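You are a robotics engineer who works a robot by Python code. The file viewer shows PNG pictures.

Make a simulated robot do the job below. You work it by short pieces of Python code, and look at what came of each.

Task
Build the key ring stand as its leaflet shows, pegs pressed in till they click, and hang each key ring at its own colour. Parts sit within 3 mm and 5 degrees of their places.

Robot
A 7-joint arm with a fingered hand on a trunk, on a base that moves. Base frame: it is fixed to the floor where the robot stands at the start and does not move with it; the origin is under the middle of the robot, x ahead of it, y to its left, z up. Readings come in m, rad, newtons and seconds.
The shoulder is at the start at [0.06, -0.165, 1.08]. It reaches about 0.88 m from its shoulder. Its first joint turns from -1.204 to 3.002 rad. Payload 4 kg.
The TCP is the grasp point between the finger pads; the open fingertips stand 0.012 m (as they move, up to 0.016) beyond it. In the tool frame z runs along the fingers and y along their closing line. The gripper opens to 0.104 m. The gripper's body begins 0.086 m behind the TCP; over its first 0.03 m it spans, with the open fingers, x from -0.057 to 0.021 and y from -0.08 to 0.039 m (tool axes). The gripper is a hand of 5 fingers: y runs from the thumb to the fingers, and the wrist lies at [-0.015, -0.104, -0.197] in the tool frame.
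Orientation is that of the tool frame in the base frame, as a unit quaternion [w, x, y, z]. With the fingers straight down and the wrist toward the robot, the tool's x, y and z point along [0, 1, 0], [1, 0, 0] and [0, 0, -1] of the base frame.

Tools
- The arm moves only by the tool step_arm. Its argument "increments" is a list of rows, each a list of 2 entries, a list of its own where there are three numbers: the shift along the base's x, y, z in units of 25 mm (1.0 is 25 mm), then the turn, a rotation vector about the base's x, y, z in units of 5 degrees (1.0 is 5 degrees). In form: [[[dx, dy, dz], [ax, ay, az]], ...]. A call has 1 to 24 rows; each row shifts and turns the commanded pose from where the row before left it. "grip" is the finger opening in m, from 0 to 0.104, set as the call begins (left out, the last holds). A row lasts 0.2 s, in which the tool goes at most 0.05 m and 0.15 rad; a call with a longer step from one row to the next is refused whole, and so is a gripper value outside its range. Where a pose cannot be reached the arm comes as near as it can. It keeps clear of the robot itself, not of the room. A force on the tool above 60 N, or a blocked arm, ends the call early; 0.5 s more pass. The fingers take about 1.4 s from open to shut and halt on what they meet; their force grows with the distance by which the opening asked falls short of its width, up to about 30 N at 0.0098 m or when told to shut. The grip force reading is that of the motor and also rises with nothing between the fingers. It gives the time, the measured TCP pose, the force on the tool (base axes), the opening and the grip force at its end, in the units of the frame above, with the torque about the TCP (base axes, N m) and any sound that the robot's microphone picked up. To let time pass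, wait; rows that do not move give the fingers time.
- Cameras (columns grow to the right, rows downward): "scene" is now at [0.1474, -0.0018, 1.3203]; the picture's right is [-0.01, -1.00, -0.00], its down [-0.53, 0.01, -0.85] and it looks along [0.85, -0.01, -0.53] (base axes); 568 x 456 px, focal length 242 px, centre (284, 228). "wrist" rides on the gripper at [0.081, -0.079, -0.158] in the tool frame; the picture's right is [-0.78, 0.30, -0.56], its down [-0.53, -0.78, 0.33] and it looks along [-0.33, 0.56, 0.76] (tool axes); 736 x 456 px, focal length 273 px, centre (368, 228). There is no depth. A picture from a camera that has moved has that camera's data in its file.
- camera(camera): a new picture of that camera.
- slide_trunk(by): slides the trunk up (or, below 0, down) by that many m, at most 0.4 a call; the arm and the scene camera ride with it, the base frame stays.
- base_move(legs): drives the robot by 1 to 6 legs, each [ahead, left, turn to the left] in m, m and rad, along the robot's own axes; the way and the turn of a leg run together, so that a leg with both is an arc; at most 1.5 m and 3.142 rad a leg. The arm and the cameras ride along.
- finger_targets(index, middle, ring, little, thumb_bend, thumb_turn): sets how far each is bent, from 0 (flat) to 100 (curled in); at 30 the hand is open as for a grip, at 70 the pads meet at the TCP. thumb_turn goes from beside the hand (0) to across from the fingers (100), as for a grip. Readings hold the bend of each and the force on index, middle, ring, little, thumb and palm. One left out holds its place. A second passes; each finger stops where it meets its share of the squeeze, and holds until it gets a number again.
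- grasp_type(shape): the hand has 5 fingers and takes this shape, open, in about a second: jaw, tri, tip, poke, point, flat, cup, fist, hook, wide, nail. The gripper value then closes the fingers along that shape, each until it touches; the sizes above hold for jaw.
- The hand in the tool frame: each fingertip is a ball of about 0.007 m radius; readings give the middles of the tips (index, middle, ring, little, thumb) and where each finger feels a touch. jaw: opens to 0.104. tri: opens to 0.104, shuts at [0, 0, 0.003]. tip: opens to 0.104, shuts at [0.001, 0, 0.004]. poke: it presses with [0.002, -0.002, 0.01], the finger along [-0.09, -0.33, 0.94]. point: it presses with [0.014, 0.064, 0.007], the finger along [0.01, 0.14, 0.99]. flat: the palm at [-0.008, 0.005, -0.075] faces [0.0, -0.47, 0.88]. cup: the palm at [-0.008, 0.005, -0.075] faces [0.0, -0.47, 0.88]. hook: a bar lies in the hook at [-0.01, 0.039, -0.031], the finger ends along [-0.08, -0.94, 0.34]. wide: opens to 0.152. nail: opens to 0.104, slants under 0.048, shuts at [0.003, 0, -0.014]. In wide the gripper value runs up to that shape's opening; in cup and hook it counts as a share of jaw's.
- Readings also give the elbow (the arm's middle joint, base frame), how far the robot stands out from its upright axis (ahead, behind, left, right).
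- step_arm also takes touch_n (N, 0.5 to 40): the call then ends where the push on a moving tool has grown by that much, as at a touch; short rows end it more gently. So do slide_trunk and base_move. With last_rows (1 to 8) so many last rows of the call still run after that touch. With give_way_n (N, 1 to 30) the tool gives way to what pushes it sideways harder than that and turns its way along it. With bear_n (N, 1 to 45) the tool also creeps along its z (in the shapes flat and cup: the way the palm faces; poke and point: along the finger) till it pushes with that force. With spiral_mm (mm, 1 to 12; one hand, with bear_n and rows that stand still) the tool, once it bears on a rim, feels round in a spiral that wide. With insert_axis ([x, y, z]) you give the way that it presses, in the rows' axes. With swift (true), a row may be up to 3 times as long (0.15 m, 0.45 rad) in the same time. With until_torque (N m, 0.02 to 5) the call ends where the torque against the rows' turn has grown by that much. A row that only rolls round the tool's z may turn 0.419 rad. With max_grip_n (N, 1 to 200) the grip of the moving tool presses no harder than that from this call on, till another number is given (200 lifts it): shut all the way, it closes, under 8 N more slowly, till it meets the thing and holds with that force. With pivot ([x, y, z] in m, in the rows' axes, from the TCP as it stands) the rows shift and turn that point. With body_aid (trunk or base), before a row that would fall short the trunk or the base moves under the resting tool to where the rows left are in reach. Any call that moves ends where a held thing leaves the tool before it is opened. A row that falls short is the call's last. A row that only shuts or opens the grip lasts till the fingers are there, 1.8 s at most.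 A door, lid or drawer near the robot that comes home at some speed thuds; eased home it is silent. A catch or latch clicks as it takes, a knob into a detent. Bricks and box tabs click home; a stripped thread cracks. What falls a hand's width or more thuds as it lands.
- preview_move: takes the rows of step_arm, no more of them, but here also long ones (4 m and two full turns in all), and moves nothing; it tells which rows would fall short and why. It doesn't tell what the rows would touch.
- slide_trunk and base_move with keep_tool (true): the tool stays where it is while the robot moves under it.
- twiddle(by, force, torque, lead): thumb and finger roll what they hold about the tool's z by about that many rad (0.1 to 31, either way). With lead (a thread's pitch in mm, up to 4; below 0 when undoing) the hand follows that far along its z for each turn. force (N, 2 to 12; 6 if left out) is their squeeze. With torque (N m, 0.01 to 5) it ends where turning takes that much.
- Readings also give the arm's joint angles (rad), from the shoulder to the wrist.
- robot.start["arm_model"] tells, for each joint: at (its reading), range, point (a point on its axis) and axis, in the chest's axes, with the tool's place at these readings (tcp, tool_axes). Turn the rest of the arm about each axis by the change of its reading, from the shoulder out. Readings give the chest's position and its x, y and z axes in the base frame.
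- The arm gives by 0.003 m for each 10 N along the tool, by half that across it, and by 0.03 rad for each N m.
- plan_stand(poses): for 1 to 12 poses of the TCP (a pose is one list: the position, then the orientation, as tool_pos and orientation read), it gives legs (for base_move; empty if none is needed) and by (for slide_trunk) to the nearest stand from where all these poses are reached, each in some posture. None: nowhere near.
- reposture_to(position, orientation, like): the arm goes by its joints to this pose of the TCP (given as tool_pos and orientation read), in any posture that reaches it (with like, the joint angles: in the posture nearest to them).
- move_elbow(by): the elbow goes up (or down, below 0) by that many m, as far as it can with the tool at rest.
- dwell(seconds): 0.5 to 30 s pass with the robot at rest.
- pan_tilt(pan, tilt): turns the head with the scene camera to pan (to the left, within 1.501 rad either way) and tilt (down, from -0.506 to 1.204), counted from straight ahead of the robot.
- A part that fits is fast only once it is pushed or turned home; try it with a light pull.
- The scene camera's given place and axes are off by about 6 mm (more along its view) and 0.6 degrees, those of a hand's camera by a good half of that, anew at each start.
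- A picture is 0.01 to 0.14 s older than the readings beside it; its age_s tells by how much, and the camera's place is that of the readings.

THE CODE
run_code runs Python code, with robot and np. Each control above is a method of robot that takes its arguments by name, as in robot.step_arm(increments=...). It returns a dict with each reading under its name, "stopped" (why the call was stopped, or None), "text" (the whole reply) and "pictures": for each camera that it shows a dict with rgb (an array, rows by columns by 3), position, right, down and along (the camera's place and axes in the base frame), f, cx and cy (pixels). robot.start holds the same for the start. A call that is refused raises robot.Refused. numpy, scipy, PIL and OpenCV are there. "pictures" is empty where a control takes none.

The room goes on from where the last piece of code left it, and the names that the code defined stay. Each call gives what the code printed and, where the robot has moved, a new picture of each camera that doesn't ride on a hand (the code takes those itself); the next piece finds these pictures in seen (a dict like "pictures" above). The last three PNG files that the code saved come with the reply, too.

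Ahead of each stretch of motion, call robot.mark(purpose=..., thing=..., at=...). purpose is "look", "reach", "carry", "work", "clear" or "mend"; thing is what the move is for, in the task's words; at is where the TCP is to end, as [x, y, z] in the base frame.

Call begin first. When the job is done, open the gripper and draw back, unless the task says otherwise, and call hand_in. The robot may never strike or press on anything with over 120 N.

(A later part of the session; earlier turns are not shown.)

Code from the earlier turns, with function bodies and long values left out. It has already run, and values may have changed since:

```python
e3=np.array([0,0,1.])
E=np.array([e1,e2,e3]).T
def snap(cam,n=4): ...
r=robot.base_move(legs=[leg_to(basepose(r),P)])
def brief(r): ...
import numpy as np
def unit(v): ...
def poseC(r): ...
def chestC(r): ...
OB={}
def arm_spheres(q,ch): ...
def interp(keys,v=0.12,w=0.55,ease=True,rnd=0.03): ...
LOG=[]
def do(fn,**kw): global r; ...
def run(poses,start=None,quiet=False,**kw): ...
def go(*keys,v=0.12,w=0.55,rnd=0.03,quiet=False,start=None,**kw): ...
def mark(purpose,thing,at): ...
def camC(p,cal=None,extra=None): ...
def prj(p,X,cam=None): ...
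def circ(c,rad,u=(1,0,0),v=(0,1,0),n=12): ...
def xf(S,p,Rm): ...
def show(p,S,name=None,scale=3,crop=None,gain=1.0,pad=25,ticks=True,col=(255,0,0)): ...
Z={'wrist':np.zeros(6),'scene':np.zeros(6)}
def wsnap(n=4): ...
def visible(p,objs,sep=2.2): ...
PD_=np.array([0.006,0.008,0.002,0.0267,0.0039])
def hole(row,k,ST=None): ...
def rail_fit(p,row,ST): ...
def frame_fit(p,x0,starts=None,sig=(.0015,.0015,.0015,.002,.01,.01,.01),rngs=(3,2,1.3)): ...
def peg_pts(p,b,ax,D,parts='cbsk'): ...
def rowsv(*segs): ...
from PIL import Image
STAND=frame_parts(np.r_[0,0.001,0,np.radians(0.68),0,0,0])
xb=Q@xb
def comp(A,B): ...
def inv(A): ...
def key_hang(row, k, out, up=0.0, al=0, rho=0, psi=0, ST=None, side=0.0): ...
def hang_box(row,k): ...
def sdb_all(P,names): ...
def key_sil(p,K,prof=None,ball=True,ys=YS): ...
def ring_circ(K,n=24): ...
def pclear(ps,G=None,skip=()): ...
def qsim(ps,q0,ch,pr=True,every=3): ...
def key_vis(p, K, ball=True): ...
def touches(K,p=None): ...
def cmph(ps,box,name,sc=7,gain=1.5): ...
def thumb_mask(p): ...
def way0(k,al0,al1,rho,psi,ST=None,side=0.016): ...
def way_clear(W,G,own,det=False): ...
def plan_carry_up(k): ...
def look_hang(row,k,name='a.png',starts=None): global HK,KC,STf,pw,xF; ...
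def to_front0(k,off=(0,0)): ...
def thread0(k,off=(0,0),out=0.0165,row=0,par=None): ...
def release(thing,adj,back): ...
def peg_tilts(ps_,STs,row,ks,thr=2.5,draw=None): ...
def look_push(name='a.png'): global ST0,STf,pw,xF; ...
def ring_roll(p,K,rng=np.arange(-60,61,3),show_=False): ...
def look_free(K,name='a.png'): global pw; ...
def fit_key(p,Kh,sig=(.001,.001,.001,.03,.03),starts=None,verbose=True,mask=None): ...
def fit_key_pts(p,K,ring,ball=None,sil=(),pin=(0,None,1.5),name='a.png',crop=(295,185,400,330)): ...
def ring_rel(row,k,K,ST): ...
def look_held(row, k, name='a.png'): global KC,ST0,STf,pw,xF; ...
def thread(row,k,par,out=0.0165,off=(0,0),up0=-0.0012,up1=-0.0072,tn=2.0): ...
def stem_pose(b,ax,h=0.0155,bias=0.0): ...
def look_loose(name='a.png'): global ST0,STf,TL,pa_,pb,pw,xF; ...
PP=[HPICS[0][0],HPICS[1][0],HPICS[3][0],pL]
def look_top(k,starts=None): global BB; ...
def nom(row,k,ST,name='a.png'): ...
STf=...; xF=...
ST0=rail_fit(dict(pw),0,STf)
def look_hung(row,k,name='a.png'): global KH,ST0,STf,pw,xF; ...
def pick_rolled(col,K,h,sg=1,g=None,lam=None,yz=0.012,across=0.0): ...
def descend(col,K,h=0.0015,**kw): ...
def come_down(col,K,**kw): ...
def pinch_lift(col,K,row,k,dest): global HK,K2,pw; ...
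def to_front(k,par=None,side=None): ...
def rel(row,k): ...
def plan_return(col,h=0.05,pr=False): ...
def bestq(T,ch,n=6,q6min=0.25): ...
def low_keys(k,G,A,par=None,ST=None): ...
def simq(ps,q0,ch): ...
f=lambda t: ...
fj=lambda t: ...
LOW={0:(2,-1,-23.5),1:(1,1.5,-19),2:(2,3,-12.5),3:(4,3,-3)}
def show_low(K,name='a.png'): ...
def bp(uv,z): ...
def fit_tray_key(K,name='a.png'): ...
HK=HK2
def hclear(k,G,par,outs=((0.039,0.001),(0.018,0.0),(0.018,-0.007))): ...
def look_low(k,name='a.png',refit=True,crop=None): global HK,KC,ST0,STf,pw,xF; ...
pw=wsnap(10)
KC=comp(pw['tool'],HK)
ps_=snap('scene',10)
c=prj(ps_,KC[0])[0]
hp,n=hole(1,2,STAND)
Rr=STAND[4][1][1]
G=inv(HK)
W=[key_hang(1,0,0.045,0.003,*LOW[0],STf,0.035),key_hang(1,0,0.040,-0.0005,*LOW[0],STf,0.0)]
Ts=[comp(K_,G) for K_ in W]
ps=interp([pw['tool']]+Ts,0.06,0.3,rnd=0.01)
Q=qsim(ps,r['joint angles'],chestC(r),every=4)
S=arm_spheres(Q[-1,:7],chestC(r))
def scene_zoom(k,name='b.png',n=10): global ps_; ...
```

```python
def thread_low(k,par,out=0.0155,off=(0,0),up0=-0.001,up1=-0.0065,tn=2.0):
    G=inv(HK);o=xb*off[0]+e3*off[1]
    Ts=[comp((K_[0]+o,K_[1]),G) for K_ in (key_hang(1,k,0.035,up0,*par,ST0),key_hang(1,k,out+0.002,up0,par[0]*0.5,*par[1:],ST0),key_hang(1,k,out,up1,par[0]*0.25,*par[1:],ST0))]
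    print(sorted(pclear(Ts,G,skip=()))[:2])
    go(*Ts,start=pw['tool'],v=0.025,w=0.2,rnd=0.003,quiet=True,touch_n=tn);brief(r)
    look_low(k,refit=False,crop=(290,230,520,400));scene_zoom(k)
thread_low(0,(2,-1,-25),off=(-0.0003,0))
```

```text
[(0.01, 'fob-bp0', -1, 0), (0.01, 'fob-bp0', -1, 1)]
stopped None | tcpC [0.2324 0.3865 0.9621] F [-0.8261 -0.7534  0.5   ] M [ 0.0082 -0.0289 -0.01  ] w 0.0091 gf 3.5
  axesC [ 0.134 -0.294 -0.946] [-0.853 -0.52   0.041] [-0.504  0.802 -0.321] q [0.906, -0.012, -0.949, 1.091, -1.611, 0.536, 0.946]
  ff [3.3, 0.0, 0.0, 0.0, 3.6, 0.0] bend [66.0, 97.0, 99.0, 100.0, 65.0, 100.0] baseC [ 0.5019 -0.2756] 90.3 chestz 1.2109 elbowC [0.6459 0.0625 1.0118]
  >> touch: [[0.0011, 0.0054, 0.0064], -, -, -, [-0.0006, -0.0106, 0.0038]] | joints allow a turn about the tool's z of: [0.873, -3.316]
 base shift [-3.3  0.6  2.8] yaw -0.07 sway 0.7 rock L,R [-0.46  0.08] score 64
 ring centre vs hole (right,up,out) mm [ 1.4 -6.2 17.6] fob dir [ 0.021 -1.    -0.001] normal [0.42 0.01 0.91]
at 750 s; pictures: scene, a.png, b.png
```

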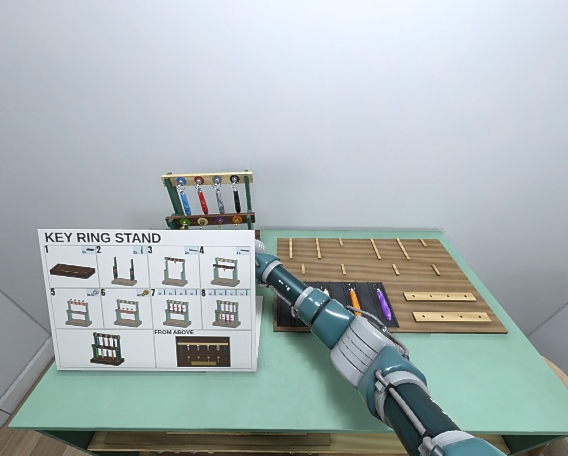

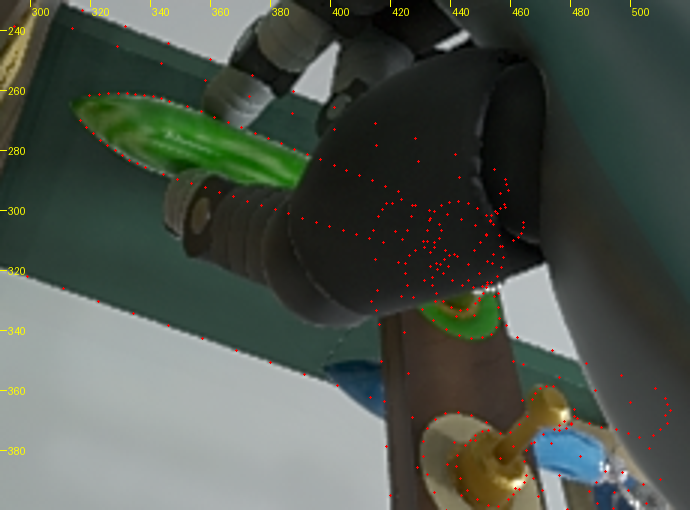

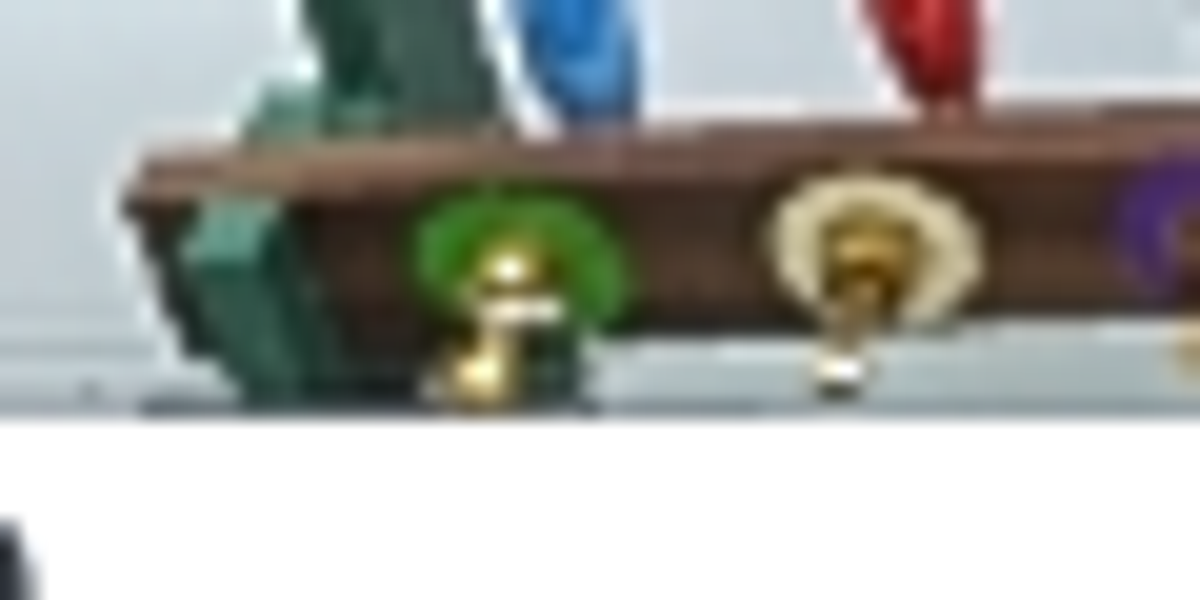

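```python
do('step_arm',increments=rowsv((np.array([-0.0005,0.0008,-0.0026]),2),(np.zeros(3),4)));brief(r)
look_low(0,refit=False,crop=(290,230,520,400));scene_zoom(0)
```

```text
stopped None | tcpC [0.2324 0.3878 0.9593] F [ 0.4557  0.9604 -0.2   ] M [-0.0398  0.0303  0.    ] w 0.0091 gf 3.2
  axesC [ 0.134 -0.294 -0.946] [-0.853 -0.52   0.041] [-0.504  0.802 -0.321] q [0.904, -0.017, -0.944, 1.077, -1.6, 0.538, 0.927]
  ff [3.3, 0.1, 0.0, 0.0, 3.6, 0.0] bend [66.0, 97.0, 99.0, 100.0, 65.0, 100.0] baseC [ 0.5019 -0.2756] 90.3 chestz 1.2109 elbowC [0.6423 0.0604 1.0105]
  >> mean force: [-0.08, 0.16, 0.19] | touch: [[0.001, 0.0051, 0.0065], -, -, -, [0.0009, -0.0099, 0.0044]] | joints allow a turn about the tool's z of: [0.873, -3.316]
 base shift [-1.6  0.3  0. ] yaw -0.0 sway 0.46 rock L,R [-0.31 -0.23] score 60
 ring centre vs hole (right,up,out) mm [ 0.1 -8.1 15. ] fob dir [ 0.023 -1.     0.   ] normal [0.42 0.01 0.91]
at 751 s; pictures: scene, a.png, b.png
```

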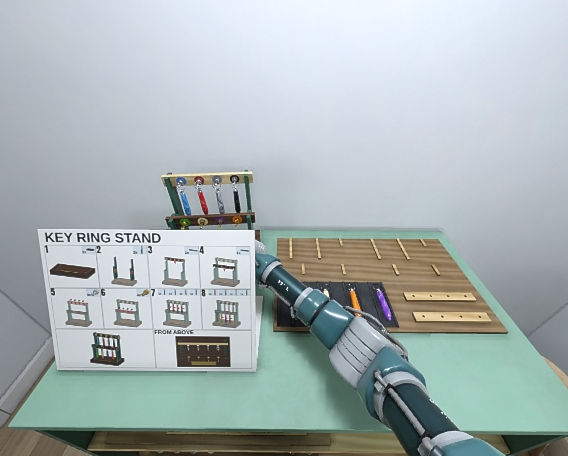

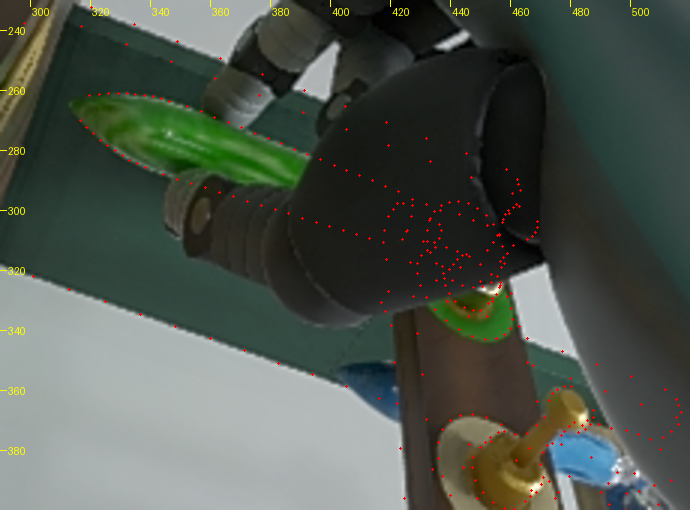

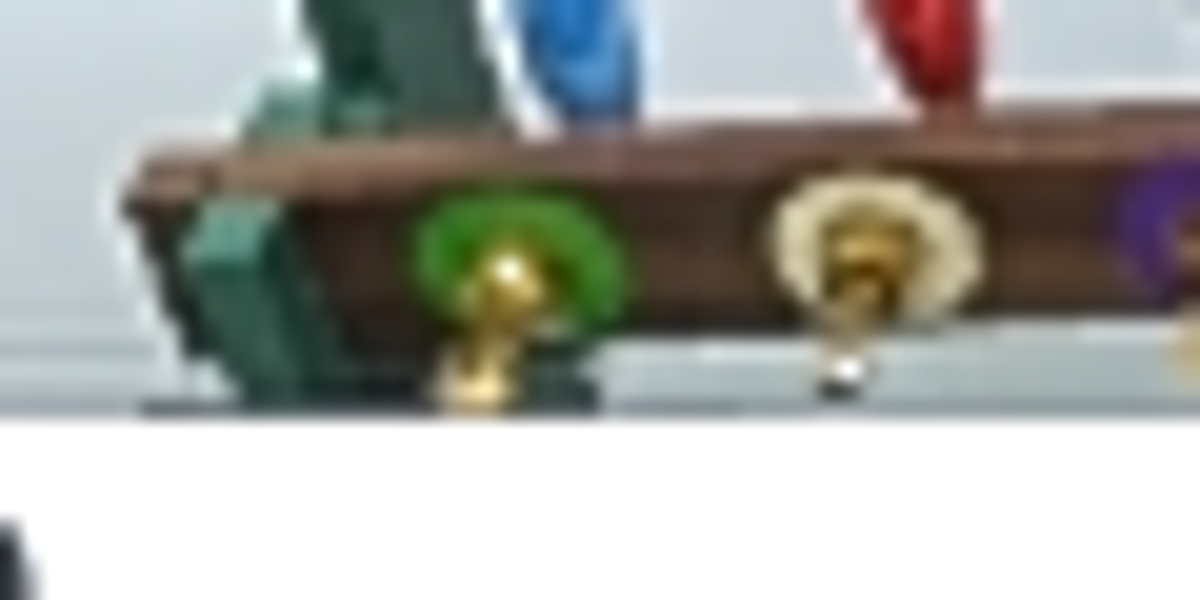

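```python
hang_box(1,0);B=pw['tool'];nk=unit(KC[1][:,2]*[1,1,0])
OBk=OB['key10'];OB['key10']=(OBk[0],OBk[1],np.array([0.006,0.006,0.055]))
outs=[(B[0]+nk*0.006,B[1]),(B[0]+nk*0.018+e3*0.002,B[1]),(B[0]+nk*0.024+xb*0.008+e3*0.004,B[1])]
print(pclear([B]+outs,skip=('key10',)),pclear([B]+outs))
OB['key10']=OBk
def release_low(thing,k):
    B=poseC(r);nk=unit(KC[1][:,2]*[1,1,0]);end=nk*0.024+xb*0.008+e3*0.004
    mark('clear',thing,B[0]+end)
    do('step_arm',increments=rowsv((np.zeros(3),2),(nk*0.002,1),(nk*0.006,1),(nk*0.010+e3*0.002,1),(nk*0.006+xb*0.008+e3*0.002,1)),grip=0.026);brief(r)
    hang_box(1,k)
release_low('green key ring',0)
pw=wsnap(6);Image.fromarray(np.clip(pw['rgb']*1.4,0,255).astype(np.uint8)).crop((280,220,520,420)).resize((1200,1000),Image.BICUBIC).save('a.png');scene_zoom(0,n=30)
```

```text
[(0.01, 'PL0', 24, 0), (0.015, 'PL0', 24, 1), (0.015, 'ribR', 1, 2), (0.017, 'ribR', 2, 3)] [(0.004, 'key10', 34, 0), (0.004, 'key10', 24, 1), (0.011, 'key10', 34, 2), (0.017, 'key10', 24, 3)]
stopped None | tcpC [0.253  0.3674 0.9629] F [0.2088 1.0984 0.6   ] M [ 0.0274 -0.0234  0.01  ] w 0.0228 gf 0.0
  axesC [ 0.134 -0.294 -0.946] [-0.853 -0.52   0.041] [-0.504  0.802 -0.321] q [0.871, 0.079, -0.979, 1.243, -1.681, 0.52, 1.065]
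  ff [0.1, 0.1, 0.0, 0.0, 0.0, 0.1] bend [59.0, 93.0, 95.0, 96.0, 61.0, 100.0] baseC [ 0.5019 -0.2756] 90.3 chestz 1.2109 elbowC [0.6781 0.0546 1.0013]
  >> joints allow a turn about the tool's z of: [1.047, -3.665]
at 754 s; pictures: scene, a.png, b.png
```

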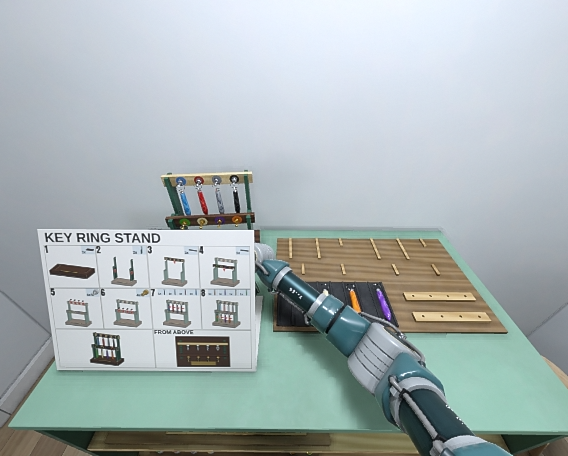

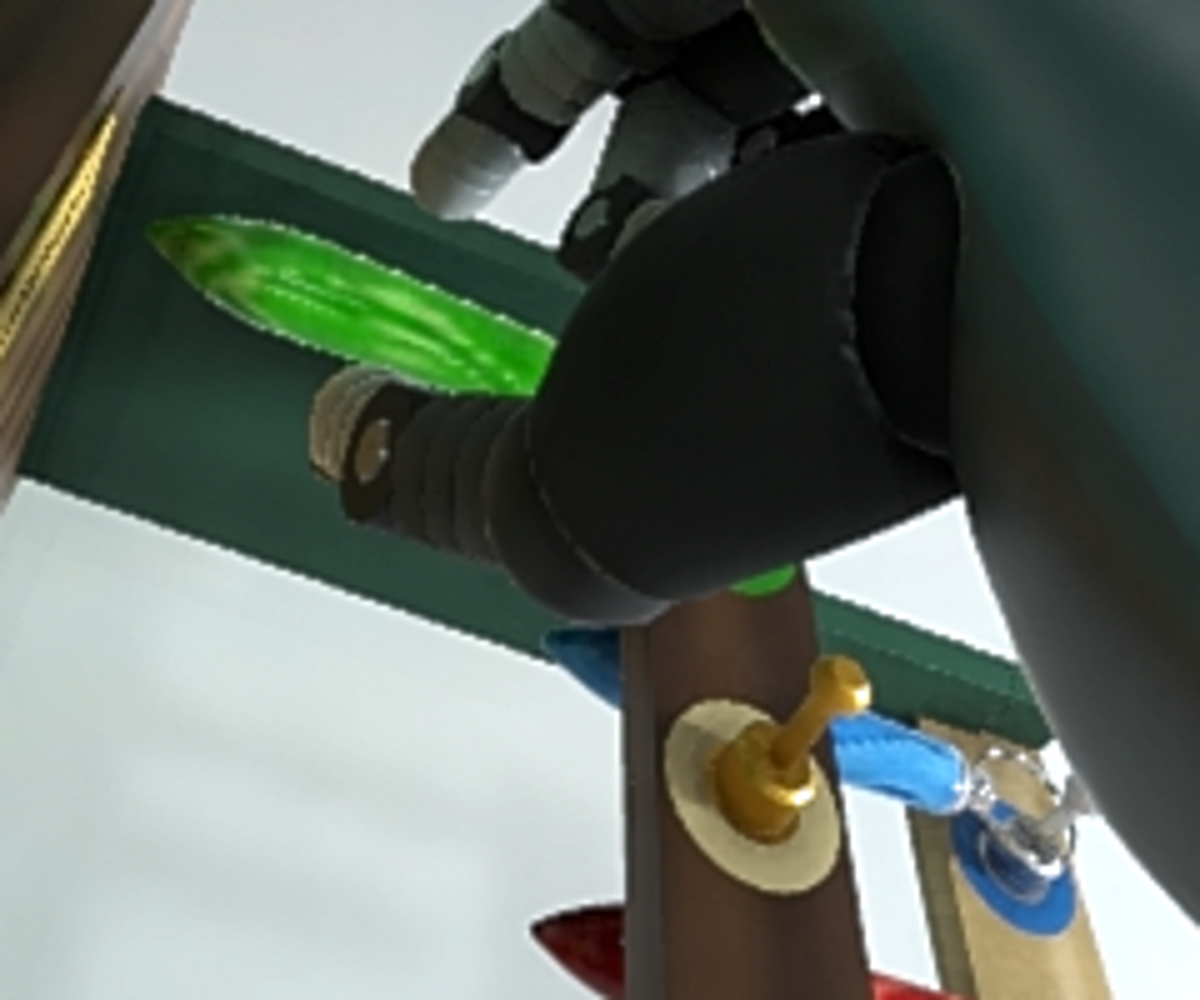

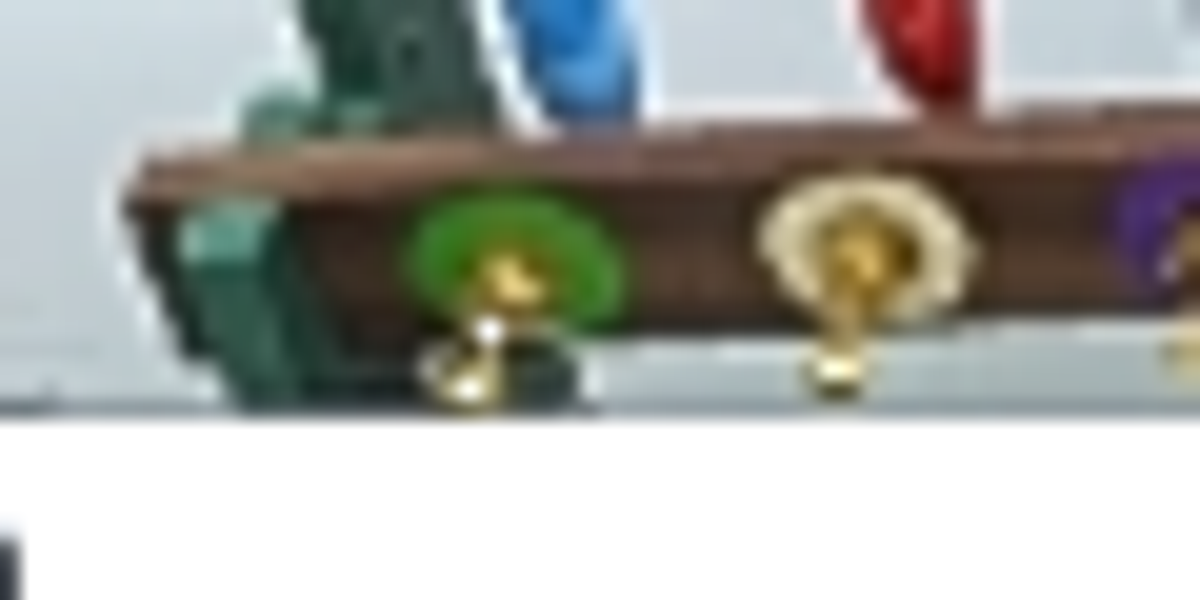

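```python
def look_hung_low(k,name='a.png',nxt=()):
    global pw,xF,STf,ST0,KH
    pw=wsnap(6)
    q=dict(pw);xF,STf=frame_fit(q,np.r_[0,-0.001,0.0005,-0.004,0,0,0],[np.r_[dx,dy,dz,0,0,0,0] for dx,dy,dz in ((0,0,0),(0.002,0,0),(-.002,0,0),(0,.002,0),(0,-.002,0),(0,0,.002),(0,0,-.002))],sig=(.0015,.0015,.0015,.002,.004,.004,.004))
    ST0=STf
    K0=key_hang(1,k,0.0165,-0.00785,0,0,0,ST0)
    KH,H2,S=fit_key(pw,comp(inv(pw['tool']),K0),sig=(.0005,.003,.002,.004,.004));ring_rel(1,k,KH,ST0)
    Rr=ST0[4][1][1];S2=[S,ring_circ(KH)]
    if nxt: peg_tilts([pw],[rail_fit(dict(q),1,STf)],1,list(nxt))
    for j in range(4):
        hp,n=hole(1,j,ST0);S2+=[peg_pts(pw,hp,n,PD_),xf(circ([0,0,0],0.0135,n=24),hp,Rr)]
    V=visible(q,STf);S2+=[xf(M['E'][V[j]],*T) for j,(M,T) in enumerate(STf)]
    S2=np.concatenate(S2);cam=camC(pw,Z);S2=S2[(S2[:,:3]-cam[0])@cam[1][:,2]>0.03]
    show(pw,S2,name,scale=5,crop=(280,220,520,420),gain=1.4)
look_hung_low(0,nxt=(1,))
```

```text
base shift [-0.5 -0.9  0.9] yaw -0.16 sway 0.2 rock L,R [-0.02  0.11] score 84
 key change [-0.5  0.9  0.5] [ 0.1 -0.1] score 27 of 64 | pinch in key [-19.2  52.8  22.1] t in tool [ 0.947 -0.041  0.319]
 ring centre vs hole (right,up,out) mm [ 0.6 -8.7 16.9] fob dir [-0.001 -1.     0.001] normal [0. 0. 1.]
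fit med|res| px [(0.35, 43)]
 change [ 0.6 -0.7 -0.6] mm [0.13 0.16 0.15] deg  sd [0.6 0.8 0.5] [0.32 0.24 0.29]
1 1 tilt right,up deg [ 0.1 -2.3] sd [1.1 0.9] base [ 0.  -0.1 -0.1] score 35 of 53
at 754 s; pictures: a.png
```

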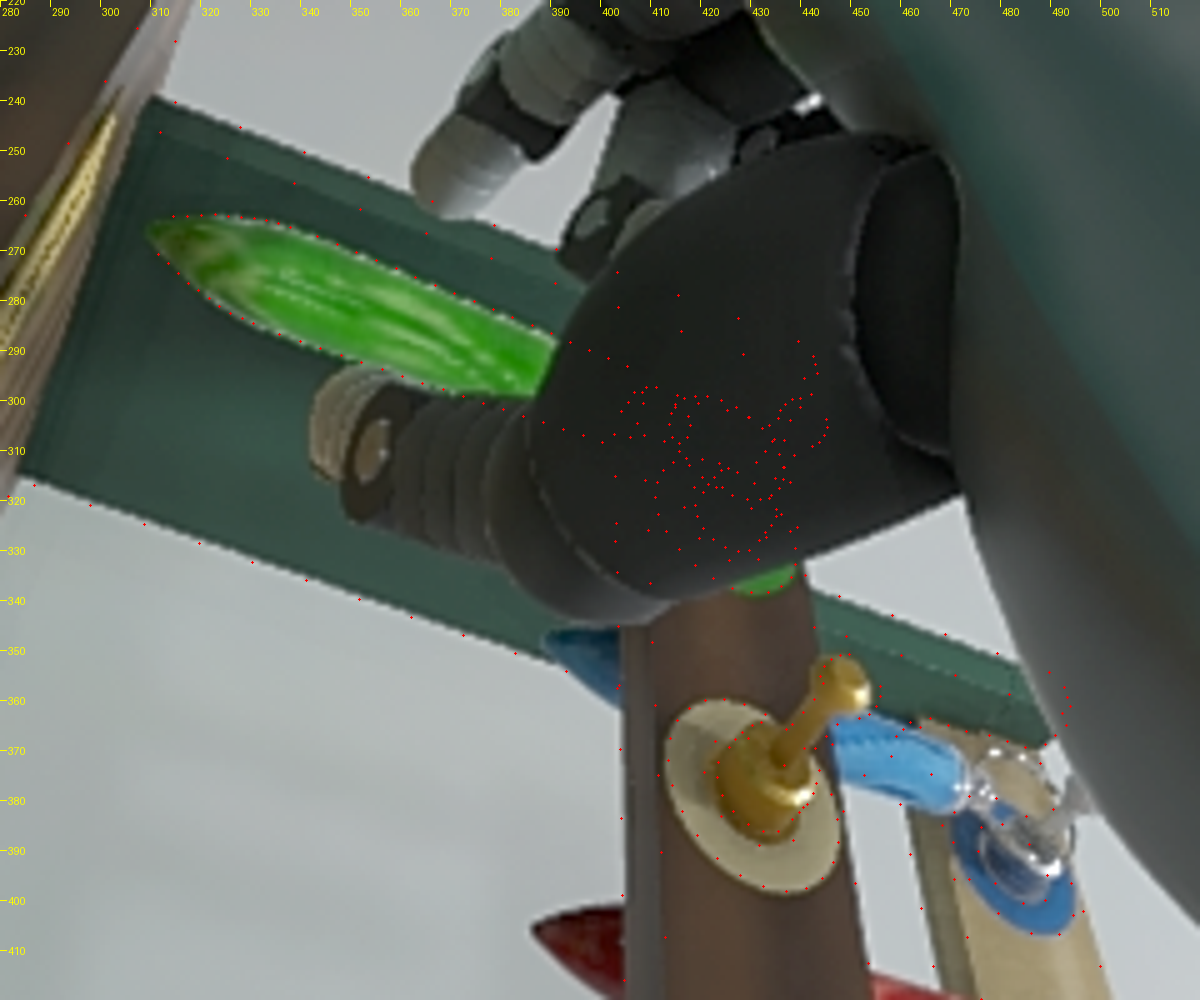

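```python
print(len(LOG),type(LOG[0]),str(LOG[-1])[:900])
import re
for i,L_ in enumerate(LOG):
    s_=str(L_)
    if re.search('click|thud|sound|heard|snap',s_):
        d0=L_ if isinstance(L_,dict) else [x for x in L_ if isinstance(x,dict) and 'tool_pos' in x][0]
        m=re.findall(r'[^|\n\\]{0,50}(?:click|thud|snap)[^|\n\\]{0,60}',s_)
        print(i,round(d0['t'],1),poseC(d0)[0].round(4),np.round(d0['ft_force'],1),m[:1])
```

```text
334 <class 'tuple'> ('step_arm', {'stopped': None, 'text': "t: 753.6\ntool_pos: [0.6381, -0.0547, 0.9629]\norientation: [-0.339, 0.64, -0.501, -0.474]\nft_force: [0.5, 1.0, 0.6]\nmoment: [0.02, -0.03, 0.01]\nwidth: 0.0228\ngrip_force: 0.0\nshape: tip\nbend: [59.0, 93.0, 95.0, 96.0, 61.0, 100.0]\nfinger forces: [0.1, 0.1, 0.0, 0.0, 0.0, 0.1]\nfingertips: [[-0.0005, 0.0207, 0.0037], [-0.0079, -0.0041, -0.0469], [-0.0244, -0.0069, -0.0549], [-0.0355, -0.0079, -0.0625], [-0.0003, -0.0205, 0.003]]\njoint angles: [0.871, 0.079, -0.979, 1.243, -1.681, 0.52, 1.065]\nelbow: [0.9619, -0.4714, 1.0013]\njoints allow a turn about the tool's z of: [1.047, -3.665]\ntrunk travel left (down, up): [-0.707, 0.203]\nrobot x, y, heading: [0.7025, -0.7411, 1.3]\nstands out: [0.671, 0.24, 0.275, 0.253]\nchest position: [0.7051, -0.7388, 1.2109]\nchest axes: [[0.2672, 0.9636, -0.003], [-0.9637, 0.2672, 0.0009], [0.0016, 0.0026, 1.
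96 244.7 [0.2251 0.4616 1.1308] [-1.5 -8.5  1.3] ['nheard: snap", \'t\': 244.7, \'tool_pos\': [0.6369, 0.0436, 1.1308], \'orient']
108 272.5 [0.2746 0.4651 1.1322] [-2.1 -7.2 -0.4] ['nheard: snap", \'t\': 272.5, \'tool_pos\': [0.6855, 0.0335, 1.1322], \'orient']
121 301.0 [0.3178 0.4694 1.1317] [-1.9 -8.6 -1.7] ['nheard: snap", \'t\': 301.0, \'tool_pos\': [0.7282, 0.0258, 1.1317], \'orient']
129 322.4 [0.3729 0.4554 1.1283] [ 0.5  0.4 -0.7] ['nheard: thud", \'t\': 322.4, \'tool_pos\': [0.7774, -0.0026, 1.1283], \'orien']
150 377.6 [0.3699 0.4725 1.1301] [-2.2 -8.7  0.3] ['nheard: snap", \'t\': 377.6, \'tool_pos\': [0.7792, 0.0146, 1.1301], \'orient']
168 417.5 [0.2316 0.3975 1.0388] [-1.  -9.  -1.7] ['nheard: snap", \'t\': 417.5, \'tool_pos\': [0.6257, -0.0199, 1.0388], \'orien']
181 447.0 [0.2779 0.4013 1.039 ] [-0.8 -8.8 -1.9] ['nheard: snap", \'t\': 447.0, \'tool_pos\': [0.6713, -0.0288, 1.039], \'orient']
198 483.5 [0.3227 0.4048 1.0382] [ -1.6 -10.4  -2.5] ['nheard: snap", \'t\': 483.5, \'tool_pos\': [0.7153, -0.0377, 1.0382], \'orien']
at 754 s; pictures: none, as the robot has not moved
```

```python
def showlog(a,b):
    for i in range(a,b):
        nm,d0=LOG[i][0],LOG[i][1]
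        if 'tool_pos' not in d0: continue
        mf=d0.get('mean force');ff=d0['finger forces']
        print(i,nm[:8],d0['t'],poseC(d0)[0].round(4),'F',np.round(E.T@np.array(d0['ft_force']),1),'mean',None if mf is None else np.round(E.T@np.array(mf),1),'w',d0['width'],'ff',ff[0],ff[4],(d0['stopped'] or '')[:40],'SNAP' if 'snap' in d0['text'] else '')
for a,b in ((93,101),(105,112),(118,125),(147,154),(165,172),(178,185),(195,202)):
    showlog(a,b);print()
```

```text
93 step_arm 237.8 [0.2275 0.4486 1.1318] F [ 0.1 -1.1  0.1] mean [-0.1 -1.1 -0.5] w 0.0004 ff 4.0 3.7  
94 step_arm 240.1 [0.2269 0.4543 1.1298] F [-0.4 -3.1  0. ] mean None w 0.0018 ff 9.7 8.7  
95 step_arm 242.4 [0.2268 0.459  1.1307] F [ 0.3 -6.7 -0.9] mean None w 0.002 ff 10.8 10.5  
96 step_arm 244.7 [0.2251 0.4616 1.1308] F [ 0.9 -8.6  1.3] mean None w 0.0021 ff 10.6 12.4  SNAP
97 step_arm 246.8 [0.2278 0.4549 1.1298] F [ 0.5 -0.3  0.4] mean [-0.7  1.7  1.6] w 0.0009 ff 0.0 0.1  
98 step_arm 249.5 [0.2459 0.4335 1.1425] F [ 0.4 -0.2 -0.6] mean None w 0.0218 ff 0.1 0.0  
99 step_arm 252.7 [0.6748 0.3535 1.0924] F [-0.3 -0.5  0.5] mean None w 0.0218 ff 0.0 0.1  
100 step_arm 255.6 [0.8967 0.2612 0.9244] F [-0.5  0.3 -0.3] mean None w 0.0218 ff 0.0 0.1  

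105 step_arm 266.5 [0.2734 0.4512 1.1302] F [-0.1 -0.   0.8] mean None w 0.0 ff 2.9 3.3  
106 step_arm 268.7 [0.2717 0.4567 1.1305] F [ 0.2 -1.1 -0.7] mean None w 0.0022 ff 6.0 6.5 stopped in row 7: the force on the tool  
107 step_arm 271.2 [0.2699 0.463  1.1293] F [ 0.6 -9.3  1.6] mean None w 0.0 ff 8.6 8.3  
108 step_arm 272.5 [0.2746 0.4651 1.1322] F [-0.1 -7.5 -0.4] mean None w 0.0 ff 8.8 7.6  SNAP
109 step_arm 274.0 [0.2763 0.4611 1.133 ] F [-0.3 -0.5 -0.4] mean [-0.2 -0.5 -0.4] w 0.0008 ff 3.4 3.4  
110 step_arm 275.3 [0.276  0.4576 1.1335] F [-0.1 -0.8 -0.2] mean [ 0.2 -0.1 -0.7] w 0.0008 ff 3.5 3.1  
111 step_arm 277.8 [0.2958 0.437  1.1433] F [0.3 0.2 0. ] mean None w 0.0248 ff 0.0 0.0  

118 step_arm 295.4 [0.3232 0.4488 1.1295] F [-0.9  0.1  0. ] mean None w 0.0 ff 3.4 2.7  
119 step_arm 297.3 [0.3229 0.4603 1.1302] F [-0.6 -2.7  0.8] mean None w 0.0 ff 4.9 4.7  
120 step_arm 299.8 [0.3205 0.4689 1.1312] F [-0.1 -8.8 -0.2] mean None w 0.0008 ff 10.0 7.2  
121 step_arm 301.0 [0.3178 0.4694 1.1317] F [ 0.5 -8.8 -1.7] mean None w 0.0008 ff 10.3 6.6  SNAP
122 step_arm 302.8 [0.3209 0.4554 1.1326] F [ 0.5  1.3 -0.7] mean None w 0.0 ff 5.4 5.2  
123 step_arm 305.2 [0.3412 0.4346 1.1445] F [0.2 0.1 0.8] mean None w 0.0238 ff 0.0 0.0  
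124 step_arm 310.4 [0.9855 0.2609 0.9247] F [-0.3  0.7 -0.5] mean None w 0.0237 ff 0.0 0.1  

147 step_arm 370.8 [0.3682 0.45   1.1277] F [-0.5 -1.1 -1.1] mean None w 0.0004 ff 2.9 2.9  
148 step_arm 373.2 [0.3698 0.4612 1.1299] F [ 0.  -1.1 -1.3] mean None w 0.0004 ff 3.7 3.0  
149 step_arm 375.1 [0.3692 0.465  1.1295] F [-0.2 -3.1 -1. ] mean None w 0.0004 ff 7.1 7.5 stopped in row 5: the force on the tool  
150 step_arm 377.6 [0.3699 0.4725 1.1301] F [ 0.3 -9.   0.3] mean None w 0.0006 ff 10.1 9.2  SNAP
151 step_arm 379.4 [0.3706 0.4581 1.1296] F [0.  0.6 0. ] mean None w 0.0 ff 3.1 3.6  
152 step_arm 381.8 [0.3899 0.4372 1.1395] F [-0.1 -0.4  0. ] mean None w 0.0199 ff 0.0 0.0  
153 step_arm 387.2 [0.8478 0.2025 0.9269] F [ 0.1 -0.2  0.6] mean None w 0.0199 ff 0.0 0.0  

165 step_arm 411.7 [0.2311 0.3768 1.0337] F [ 0.5  0.4 -0.1] mean None w 0.0001 ff 3.4 3.3  
166 step_arm 413.4 [0.2325 0.3825 1.035 ] F [ 0.4 -0.3 -0.5] mean None w 0.0001 ff 3.4 3.3  
167 step_arm 415.2 [0.231  0.3905 1.0355] F [ 0.6 -2.1 -0.9] mean None w 0.0001 ff 4.9 3.8  
168 step_arm 417.5 [0.2316 0.3975 1.0388] F [ 1.5 -8.9 -1.7] mean None w 0.0001 ff 10.7 7.2  SNAP
169 step_arm 419.0 [0.2332 0.3904 1.0368] F [ 0.3 -0.7  0.5] mean None w 0.0001 ff 5.5 5.3  
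170 step_arm 421.8 [0.2595 0.3834 1.0575] F [-0.1  0.4  0.7] mean None w 0.0218 ff 0.0 0.0  
171 step_arm 425.1 [0.6937 0.3247 1.0584] F [ 0.7 -0.1  0.1] mean None w 0.0218 ff 0.1 0.0  

178 step_arm 441.1 [0.2818 0.3799 1.0355] F [ 0.8 -0.1  0.3] mean None w 0.0001 ff 3.8 3.5  
179 step_arm 442.7 [0.2796 0.3858 1.0338] F [-0.2  1.1  0.1] mean None w 0.0001 ff 3.7 3.6  
180 step_arm 444.4 [0.2802 0.3922 1.0367] F [ 1.2 -2.6  0.3] mean None w 0.0001 ff 4.4 4.3  
181 step_arm 447.0 [0.2779 0.4013 1.039 ] F [ 1.6 -8.7 -1.9] mean None w 0.0001 ff 11.6 8.0  SNAP
182 step_arm 448.7 [0.2813 0.393  1.0334] F [-0.3  0.6  0.5] mean None w 0.0001 ff 4.0 4.5  
183 step_arm 451.3 [0.3057 0.3878 1.0556] F [ 0.  -0.4  0.2] mean None w 0.0208 ff 0.1 0.1  
184 step_arm 455.0 [0.7413 0.3097 1.0496] F [ 0.8 -0.5  0.3] mean None w 0.0208 ff 0.0 0.0  

195 step_arm 477.9 [0.3274 0.4001 1.0374] F [ 0.2 -4.9 -1.7] mean None w 0.0 ff 8.2 6.5 stopped in row 8: the force on the tool  
196 step_arm 480.1 [0.3245 0.4005 1.0394] F [ 0.8 -5.6 -1.9] mean None w 0.0009 ff 8.6 6.8 stopped in row 9: the force on the tool  
197 step_arm 481.8 [0.3218 0.4009 1.0398] F [  2.8 -11.5  -2.7] mean None w 0.0004 ff 12.8 6.2  
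198 step_arm 483.5 [0.3227 0.4048 1.0382] F [  1.3 -10.4  -2.5] mean None w 0.0004 ff 11.8 5.9  SNAP
199 step_arm 484.9 [0.3268 0.3951 1.0338] F [-0.9  1.8  0.1] mean None w 0.0 ff 2.4 2.4  
200 step_arm 487.5 [0.3506 0.3884 1.056 ] F [-1.2 -0.5  0. ] mean None w 0.0214 ff 0.0 0.1  
201 step_arm 490.7 [0.7688 0.3139 1.0498] F [-0.6 -0.3  0. ] mean None w 0.0214 ff 0.0 0.0
at 754 s; pictures: none, as the robot has not moved
```

```python
showlog(206,282)
```

```text
206 dwell 498.0 [0.9848 0.1995 0.9151] F [ 1.3 -0.1  0.2] mean [-0.1 -0.4  0.6] w 0.0001 ff 4.7 4.5  
207 dwell 498.5 [0.9848 0.1995 0.9151] F [-0.6 -1.   0.4] mean [-0.4  0.1  0.6] w 0.0001 ff 4.6 4.6  
208 step_arm 500.4 [0.9856 0.2014 0.9148] F [ 0.6 -0.   0.1] mean None w 0.0159 ff 0.0 0.0  
209 step_arm 502.1 [0.9854 0.2012 0.915 ] F [-0.   1.1  0. ] mean [-0.   0.1  0.1] w 0.0 ff 3.7 3.7  
210 step_arm 503.6 [0.9854 0.2003 0.9293] F [-0.9 -0.5  1.2] mean None w 0.0 ff 3.5 3.3  
211 dwell 504.6 [0.9852 0.2001 0.9291] F [ 0.1  0.5 -0.1] mean [-0.1  0.1 -0. ] w 0.0 ff 3.3 3.4  
212 step_arm 507.7 [0.7661 0.3144 1.0555] F [ 0.  -0.4  0.9] mean None w 0.0 ff 3.3 3.2  
213 step_arm 510.8 [0.3759 0.3897 1.0338] F [ 1.1  0.9 -0.5] mean None w 0.0 ff 3.2 3.1  
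214 step_arm 512.2 [0.375  0.3929 1.0333] F [ 0.4  0.1 -0.8] mean None w 0.0 ff 3.2 3.2  
215 step_arm 513.9 [0.3777 0.3998 1.0376] F [-0.2 -3.7 -0.4] mean None w 0.0 ff 4.4 4.2  
216 step_arm 515.5 [0.3758 0.3937 1.0343] F [ 1.1 -0.2 -0.1] mean None w 0.0 ff 3.8 3.8  
217 step_arm 516.2 [0.3747 0.3955 1.0354] F [ 0.6 -0.8  0.4] mean None w 0.0 ff 3.9 3.6  
218 step_arm 518.1 [0.3734 0.4004 1.0375] F [ 0.9 -3.4 -0.6] mean None w 0.0 ff 4.9 3.5  
219 step_arm 520.8 [0.3734 0.4098 1.0379] F [ 2.4 -9.4 -2. ] mean None w 0.0 ff 13.2 8.8  
220 step_arm 522.0 [0.3716 0.4104 1.0388] F [ 2.  -7.8 -1.6] mean [ 1.6 -8.5 -2.1] w 0.0 ff 13.0 8.4  
221 step_arm 522.9 [0.3716 0.4108 1.0374] F [  1.2 -11.   -2. ] mean [  1.8 -10.4  -2.6] w 0.0 ff 13.7 8.8  
222 step_arm 525.2 [0.3747 0.4008 1.0347] F [-0.8  2.2 -0.4] mean [-0.6  2.  -0.5] w 0.0 ff 4.5 4.5  
223 step_arm 526.1 [0.3749 0.4016 1.0352] F [-0.7  1.6 -0.8] mean None w 0.0 ff 3.7 3.2  
224 step_arm 528.5 [0.3997 0.3967 1.0566] F [ 0.2 -0.7  0.1] mean None w 0.0236 ff 0.0 0.0  
225 slide_tr 529.9 [0.3981 0.3971 1.122 ] F [-0.4 -0.5 -0.4] mean None w 0.0236 ff 0.0 0.1  
226 step_arm 535.7 [0.6516 0.2579 0.9544] F [ 0.1 -0.3 -0.4] mean None w 0.0272 ff 0.1 0.1  
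227 base_mov 539.8 [0.6564 0.2557 0.9544] F [ 0.  -0.5  0.9] mean None w 0.0272 ff 0.0 0.1  
228 step_arm 541.0 [0.6519 0.2577 0.9153] F [ 0.2  0.3 -0.2] mean None w 0.0272 ff 0.1 0.0  
229 step_arm 542.9 [0.652  0.2571 0.906 ] F [-0.1  0.3  1.4] mean None w 0.0191 ff 0.0 1.2 stopped in row 7: the force on the tool  
230 step_arm 544.3 [0.6518 0.2578 0.9039] F [ 1.6 -1.1  2.7] mean None w 0.015 ff 2.0 0.5 stopped in row 4: the force on the tool  
231 step_arm 545.6 [0.6507 0.2578 0.904 ] F [-0.5  0.3  5.9] mean None w 0.0158 ff 6.9 0.8  
232 step_arm 546.7 [0.6503 0.2579 0.904 ] F [-1.3  0.2  6. ] mean [-1.3 -0.5  5.9] w 0.0141 ff 8.1 4.0  
233 step_arm 547.4 [0.6509 0.2575 0.9045] F [-0.4 -0.   3.6] mean None w 0.0115 ff 4.3 1.4  
234 step_arm 549.2 [0.6527 0.2577 0.9033] F [-0.2 -0.1  1.7] mean None w 0.0103 ff 1.2 2.7 stopped in row 5: the force on the tool  
235 step_arm 550.3 [0.65   0.2591 0.9044] F [ 0.9 -0.6  7.6] mean None w 0.0103 ff 7.5 1.8  
236 step_arm 551.1 [0.6496 0.2593 0.9043] F [ 0.6 -0.   7.5] mean [ 0.5 -0.4  7.4] w 0.0115 ff 9.3 4.3  
237 step_arm 552.1 [0.6513 0.2572 0.9093] F [0.6 0.2 0.7] mean None w 0.0115 ff 2.7 2.5  
238 dwell 554.1 [0.6513 0.2574 0.9092] F [-0.9  0.7 -0.5] mean [-0.   0.  -0.1] w 0.0094 ff 2.6 2.3  
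239 dwell 556.1 [0.6513 0.2574 0.9092] F [0.2 0.6 1. ] mean [ 0.   0.  -0.1] w 0.0094 ff 2.6 2.2  
240 step_arm 559.3 [0.5399 0.3885 1.1151] F [ 0.2 -0.5 -0.4] mean None w 0.0093 ff 2.4 2.2  
241 step_arm 562.8 [0.2454 0.4203 1.1102] F [-0.6 -0.8  0.9] mean None w 0.0093 ff 2.5 2.4  
242 step_arm 564.6 [0.2317 0.43   1.0706] F [ 0.3  0.2 -0.8] mean None w 0.0093 ff 2.4 2.3  
243 step_arm 566.5 [0.2261 0.4441 1.0645] F [0.6 0.4 1.2] mean None w 0.0093 ff 2.6 2.4  
244 step_arm 566.9 [0.2287 0.4449 1.0632] F [-0.   1.1  1.9] mean None w 0.0092 ff 2.6 2.5  
245 step_arm 569.4 [0.2354 0.4197 1.0923] F [ 0.1 -0.1 -0.8] mean None w 0.0253 ff 0.1 0.0  
246 step_arm 571.5 [0.2266 0.4261 1.1267] F [0.8 0.6 0.2] mean None w 0.0001 ff 0.0 0.1  
247 step_arm 573.8 [0.2274 0.439  1.1303] F [ 0.1 -2.5  0.3] mean None w 0.0001 ff 0.0 0.0 stopped in row 9: the force on the tool  
248 step_arm 575.9 [0.2271 0.4425 1.1352] F [ 0.4 -6.4  0.5] mean [ 0.9 -6.3  0.5] w 0.0001 ff 5.1 5.3  
249 step_arm 577.4 [0.2257 0.444  1.1317] F [ 0.8 -6.7  3.2] mean [ 0.8 -7.   3.5] w 0.0001 ff 5.1 6.1  
250 step_arm 579.1 [0.2258 0.448  1.1362] F [-0.5 -1.4  1.8] mean [-0.5 -1.5  1.6] w 0.0001 ff 0.0 0.0  
251 step_arm 581.1 [0.231  0.4221 1.1327] F [0.2 1.7 0.6] mean None w 0.0001 ff 0.1 0.0  
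252 step_arm 583.6 [0.2272 0.4466 1.0643] F [-0.1  1.4 -0.1] mean None w 0.0259 ff 0.0 0.0  
253 step_arm 585.0 [0.2298 0.4506 1.0642] F [ 0.7  1.  -0.6] mean [-0.1 -0.1  0.2] w 0.0108 ff 4.1 3.9  
254 step_arm 587.1 [0.2259 0.4307 1.0696] F [ 0.2  1.2 -0.4] mean None w 0.0107 ff 4.0 3.9  
255 step_arm 588.8 [0.2747 0.4322 1.0728] F [1.1 0.8 0.4] mean None w 0.0107 ff 4.0 3.9  
256 step_arm 590.6 [0.2724 0.4506 1.0696] F [ 0.7 -0.   0.2] mean None w 0.0107 ff 4.0 4.0  
257 step_arm 592.3 [0.2711 0.4509 1.0677] F [0.5 0.1 0.3] mean None w 0.0222 ff 0.0 0.1  
258 step_arm 596.8 [0.2284 0.4401 1.1275] F [ 0.3 -0.2 -0.3] mean None w 0.0222 ff 0.0 0.0  
259 step_arm 597.9 [0.2264 0.4494 1.1259] F [-0.2 -0.6  0.7] mean None w 0.0222 ff 0.1 0.0  
260 step_arm 599.8 [0.2268 0.4498 1.1263] F [-0.1 -0.2 -0.9] mean [ 0.4 -0.6 -0.2] w 0.0 ff 4.3 3.2  
261 step_arm 601.9 [0.226  0.4497 1.1255] F [-0.2 -0.2 -0.8] mean None w 0.0156 ff 0.1 0.0  
262 step_arm 603.5 [0.2269 0.449  1.1256] F [-0.9  0.5  0.4] mean [-0.4  0.2  0. ] w 0.0024 ff 2.4 1.8  
263 step_arm 605.3 [0.2263 0.4492 1.126 ] F [0.5 0.2 0.1] mean None w 0.0137 ff 0.0 0.0  
264 step_arm 606.7 [0.2265 0.4483 1.1274] F [-1.4  0.3  0.2] mean [-0.3 -0.2  0.4] w 0.0 ff 2.8 3.0  
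265 step_arm 609.0 [0.2246 0.4572 1.1304] F [ 0.9 -1.9 -1. ] mean None w 0.0018 ff 5.6 4.9 stopped in row 8: the force on the tool  
266 step_arm 611.0 [0.2259 0.461  1.1337] F [ 0.8 -8.7 -2.3] mean [ 0.8 -8.5 -2.1] w 0.0 ff 10.6 6.9  
267 step_arm 612.3 [0.2238 0.4608 1.1336] F [ 2.2 -8.7 -2. ] mean [ 1.5 -8.4 -0.5] w 0.0 ff 9.8 7.2  
268 step_arm 614.6 [0.2267 0.4454 1.1291] F [-0.1  0.8 -0.1] mean [-0.2  0.5 -0. ] w 0.0 ff 4.0 3.9  
269 step_arm 616.5 [0.229  0.4364 1.1312] F [-1.   4.9  0.8] mean [-0.9  5.1  0.3] w 0.0 ff 4.4 4.5  
270 step_arm 618.0 [0.2274 0.4451 1.1306] F [-0.4  0.2 -1.4] mean None w 0.0 ff 3.5 2.7  
271 step_arm 620.7 [0.2327 0.4149 1.1326] F [-0.1  0.9 -0.2] mean None w 0.022 ff 0.1 0.0  
272 step_arm 625.1 [0.274  0.4484 1.0651] F [ 0.4 -0.4 -0.2] mean None w 0.0254 ff 0.0 0.1  
273 step_arm 626.0 [0.2754 0.4534 1.0647] F [-1.   0.3  0.3] mean None w 0.0232 ff 0.0 0.1  
274 step_arm 626.7 [0.2753 0.4534 1.0649] F [-0.1  0.9  0.3] mean [-0.   0.1 -0.1] w 0.0071 ff 1.6 1.7 stopped in row 1: the held thing left th 
275 step_arm 627.8 [0.2737 0.4526 1.0721] F [0.2 0.2 0.2] mean None w 0.0087 ff 4.0 4.2  
276 step_arm 630.7 [0.2297 0.4303 1.0729] F [0.1 0.5 0.6] mean None w 0.0087 ff 4.0 4.2  
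277 step_arm 632.4 [0.2253 0.4485 1.067 ] F [ 1.   0.2 -1.2] mean None w 0.0087 ff 4.0 4.2  
278 step_arm 633.1 [0.2265 0.4488 1.0662] F [ 0.1 -0.8  0.3] mean None w 0.0087 ff 3.9 4.3  
279 step_arm 635.9 [0.2341 0.424  1.0943] F [ 1.1 -0.3 -0.9] mean None w 0.0238 ff 0.0 0.1  
280 step_arm 639.0 [0.5196 0.3925 1.1218] F [ 0.2  0.4 -0.3] mean None w 0.0238 ff 0.0 0.0  
281 step_arm 642.0 [0.5068 0.2584 0.9512] F [ 0.2 -0.5  0.2] mean None w 0.0238 ff 0.1 0.0
at 754 s; pictures: none, as the robot has not moved
```

```python
P_=np.array([poseC(L_[1])[0] if 'tool_pos' in L_[1] else np.zeros(3) for L_ in LOG]);cand=[]
for k_,v in list(globals().items()):
    if isinstance(v,dict) and 'rgb' in v and v['rgb'].shape[1]==736 and 'tool' in v:
        tp=v.get('tool_read',v['tool'])[0];i=np.argmin(np.linalg.norm(P_-tp,axis=1))
        hp,n=hole(0,0);uv=prj(v,hp)[0];dist=np.linalg.norm(camC(v,Z)[0]-hp)
        if i>90: print(k_,i,LOG[i][1]['t'],tp.round(3),uv.round(0),round(dist,3));cand.append((i,k_))
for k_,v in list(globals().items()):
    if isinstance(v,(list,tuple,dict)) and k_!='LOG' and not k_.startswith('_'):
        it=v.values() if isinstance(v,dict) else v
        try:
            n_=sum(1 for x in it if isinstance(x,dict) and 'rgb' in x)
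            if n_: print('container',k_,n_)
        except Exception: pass
print([i for i,L_ in enumerate(LOG) if L_[1].get('pictures')][:20], LOG[100][1].keys())
```

```text
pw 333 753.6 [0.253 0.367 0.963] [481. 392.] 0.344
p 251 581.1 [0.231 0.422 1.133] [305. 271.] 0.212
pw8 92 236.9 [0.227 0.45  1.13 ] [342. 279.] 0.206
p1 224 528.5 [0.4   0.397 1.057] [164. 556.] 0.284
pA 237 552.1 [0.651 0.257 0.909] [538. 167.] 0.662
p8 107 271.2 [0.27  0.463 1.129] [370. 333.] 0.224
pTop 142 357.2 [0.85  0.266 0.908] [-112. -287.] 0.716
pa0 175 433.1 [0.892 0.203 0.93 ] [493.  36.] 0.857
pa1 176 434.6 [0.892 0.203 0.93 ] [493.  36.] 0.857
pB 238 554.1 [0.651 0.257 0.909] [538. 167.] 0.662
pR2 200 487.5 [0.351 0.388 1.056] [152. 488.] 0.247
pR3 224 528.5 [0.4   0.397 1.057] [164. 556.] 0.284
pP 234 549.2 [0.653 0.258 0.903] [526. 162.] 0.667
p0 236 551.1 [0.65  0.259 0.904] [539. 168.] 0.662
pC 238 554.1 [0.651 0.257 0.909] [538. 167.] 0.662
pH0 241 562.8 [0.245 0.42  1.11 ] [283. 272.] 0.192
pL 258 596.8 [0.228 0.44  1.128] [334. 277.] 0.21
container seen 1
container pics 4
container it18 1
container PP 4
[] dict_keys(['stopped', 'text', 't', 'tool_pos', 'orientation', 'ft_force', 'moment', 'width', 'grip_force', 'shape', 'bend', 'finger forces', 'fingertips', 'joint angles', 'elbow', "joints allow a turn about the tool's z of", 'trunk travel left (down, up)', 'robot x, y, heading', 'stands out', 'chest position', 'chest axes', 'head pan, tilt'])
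at 754 s; pictures: none, as the robot has not moved
```

```python
ims=[]
for nm in ('p8','pH0','pL'):
    v=globals()[nm];q=dict(v);q.pop('_f',None)
    x_,ST_=frame_fit(q,np.r_[0,-0.001,0.0005,-0.004,0,0,0] if nm!='p8' else np.r_[0,-0.002,0,0.005,0,0.03,0.03],[np.r_[dx,dy,dz,0,0,0,0] for dx,dy,dz in ((0,0,0),(0.002,0,0),(-.002,0,0),(0,.002,0),(0,-.002,0),(0,0,.002),(0,0,-.002))])
    ST_=rail_fit(q,0,ST_);print(nm);peg_tilts([v],[ST_],0,[0])
    hp,n=hole(0,0,ST_);Rr=ST_[3][1][1];c=prj(v,hp+n*0.012)[0]
    show(v,np.r_[peg_pts(v,hp,n,PD_),xf(circ([0,0,0],0.0135,n=20),hp,Rr)],'t.png',scale=7,crop=(int(c[0]-40),int(c[1]-35),int(c[0]+40),int(c[1]+35)),gain=1.2);ims.append(Image.open('t.png').copy())
W_=Image.new('RGB',(sum(i.width for i in ims),ims[0].height));x=0
for i in ims: W_.paste(i,(x,0));x+=i.width
W_.save('a.png');import os;os.remove('t.png')
print([(type(x),x.get('tool',[0])[0] if isinstance(x,dict) else None) for x in (PP.values() if isinstance(PP,dict) else PP)])
```

```text
base shift [ 1.7 -3.5  0.4] yaw 0.07 sway 0.2 rock L,R [1.49 2.87] score 115
fit med|res| px [(0.49, 69)]
 change [0.9 0.2 0.5] mm [ 0.16 -0.31  0.43] deg  sd [0.2 0.2 0.3] [0.3  0.22 0.14]
p8
0 0 tilt right,up deg [ 1.4 -8.2] sd [5.8 5. ] base [ 0.1 -0.1  0.1] score 9 of 53
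 base shift [ 0.7 -1.3  0.5] yaw -0.21 sway 0.08 rock L,R [0.02 0.22] score 236
fit med|res| px [(0.31, 132)]
 change [-0.9 -0.1  0.2] mm [ 0.62 -0.14 -0.17] deg  sd [0.2 0.2 0.3] [0.28 0.15 0.11]
pH0
0 0 tilt right,up deg [-2. -2.] sd [1.2 2.5] base [ 0.1 -0.   0.4] score 34 of 53
 base shift [ 0.3 -0.4 -0.2] yaw -0.18 sway -0.16 rock L,R [-0.    0.13] score 185
fit med|res| px [(0.37, 133)]
 change [-0.6  0.4 -0.2] mm [0.76 0.03 0.11] deg  sd [0.1 0.2 0.2] [0.29 0.14 0.13]
pL
0 0 tilt right,up deg [  0.  -10.2] sd [1.4 2.8] base [ 0.  -0.   0.1] score 35 of 53
[(<class 'dict'>, array([0.2441, 0.419 , 1.1105])), (<class 'dict'>, array([0.2305, 0.4282, 1.0703])), (<class 'dict'>, array([0.2333, 0.4182, 1.0931])), (<class 'dict'>, array([0.2259, 0.4407, 1.1278]))]
at 754 s; pictures: a.png
```

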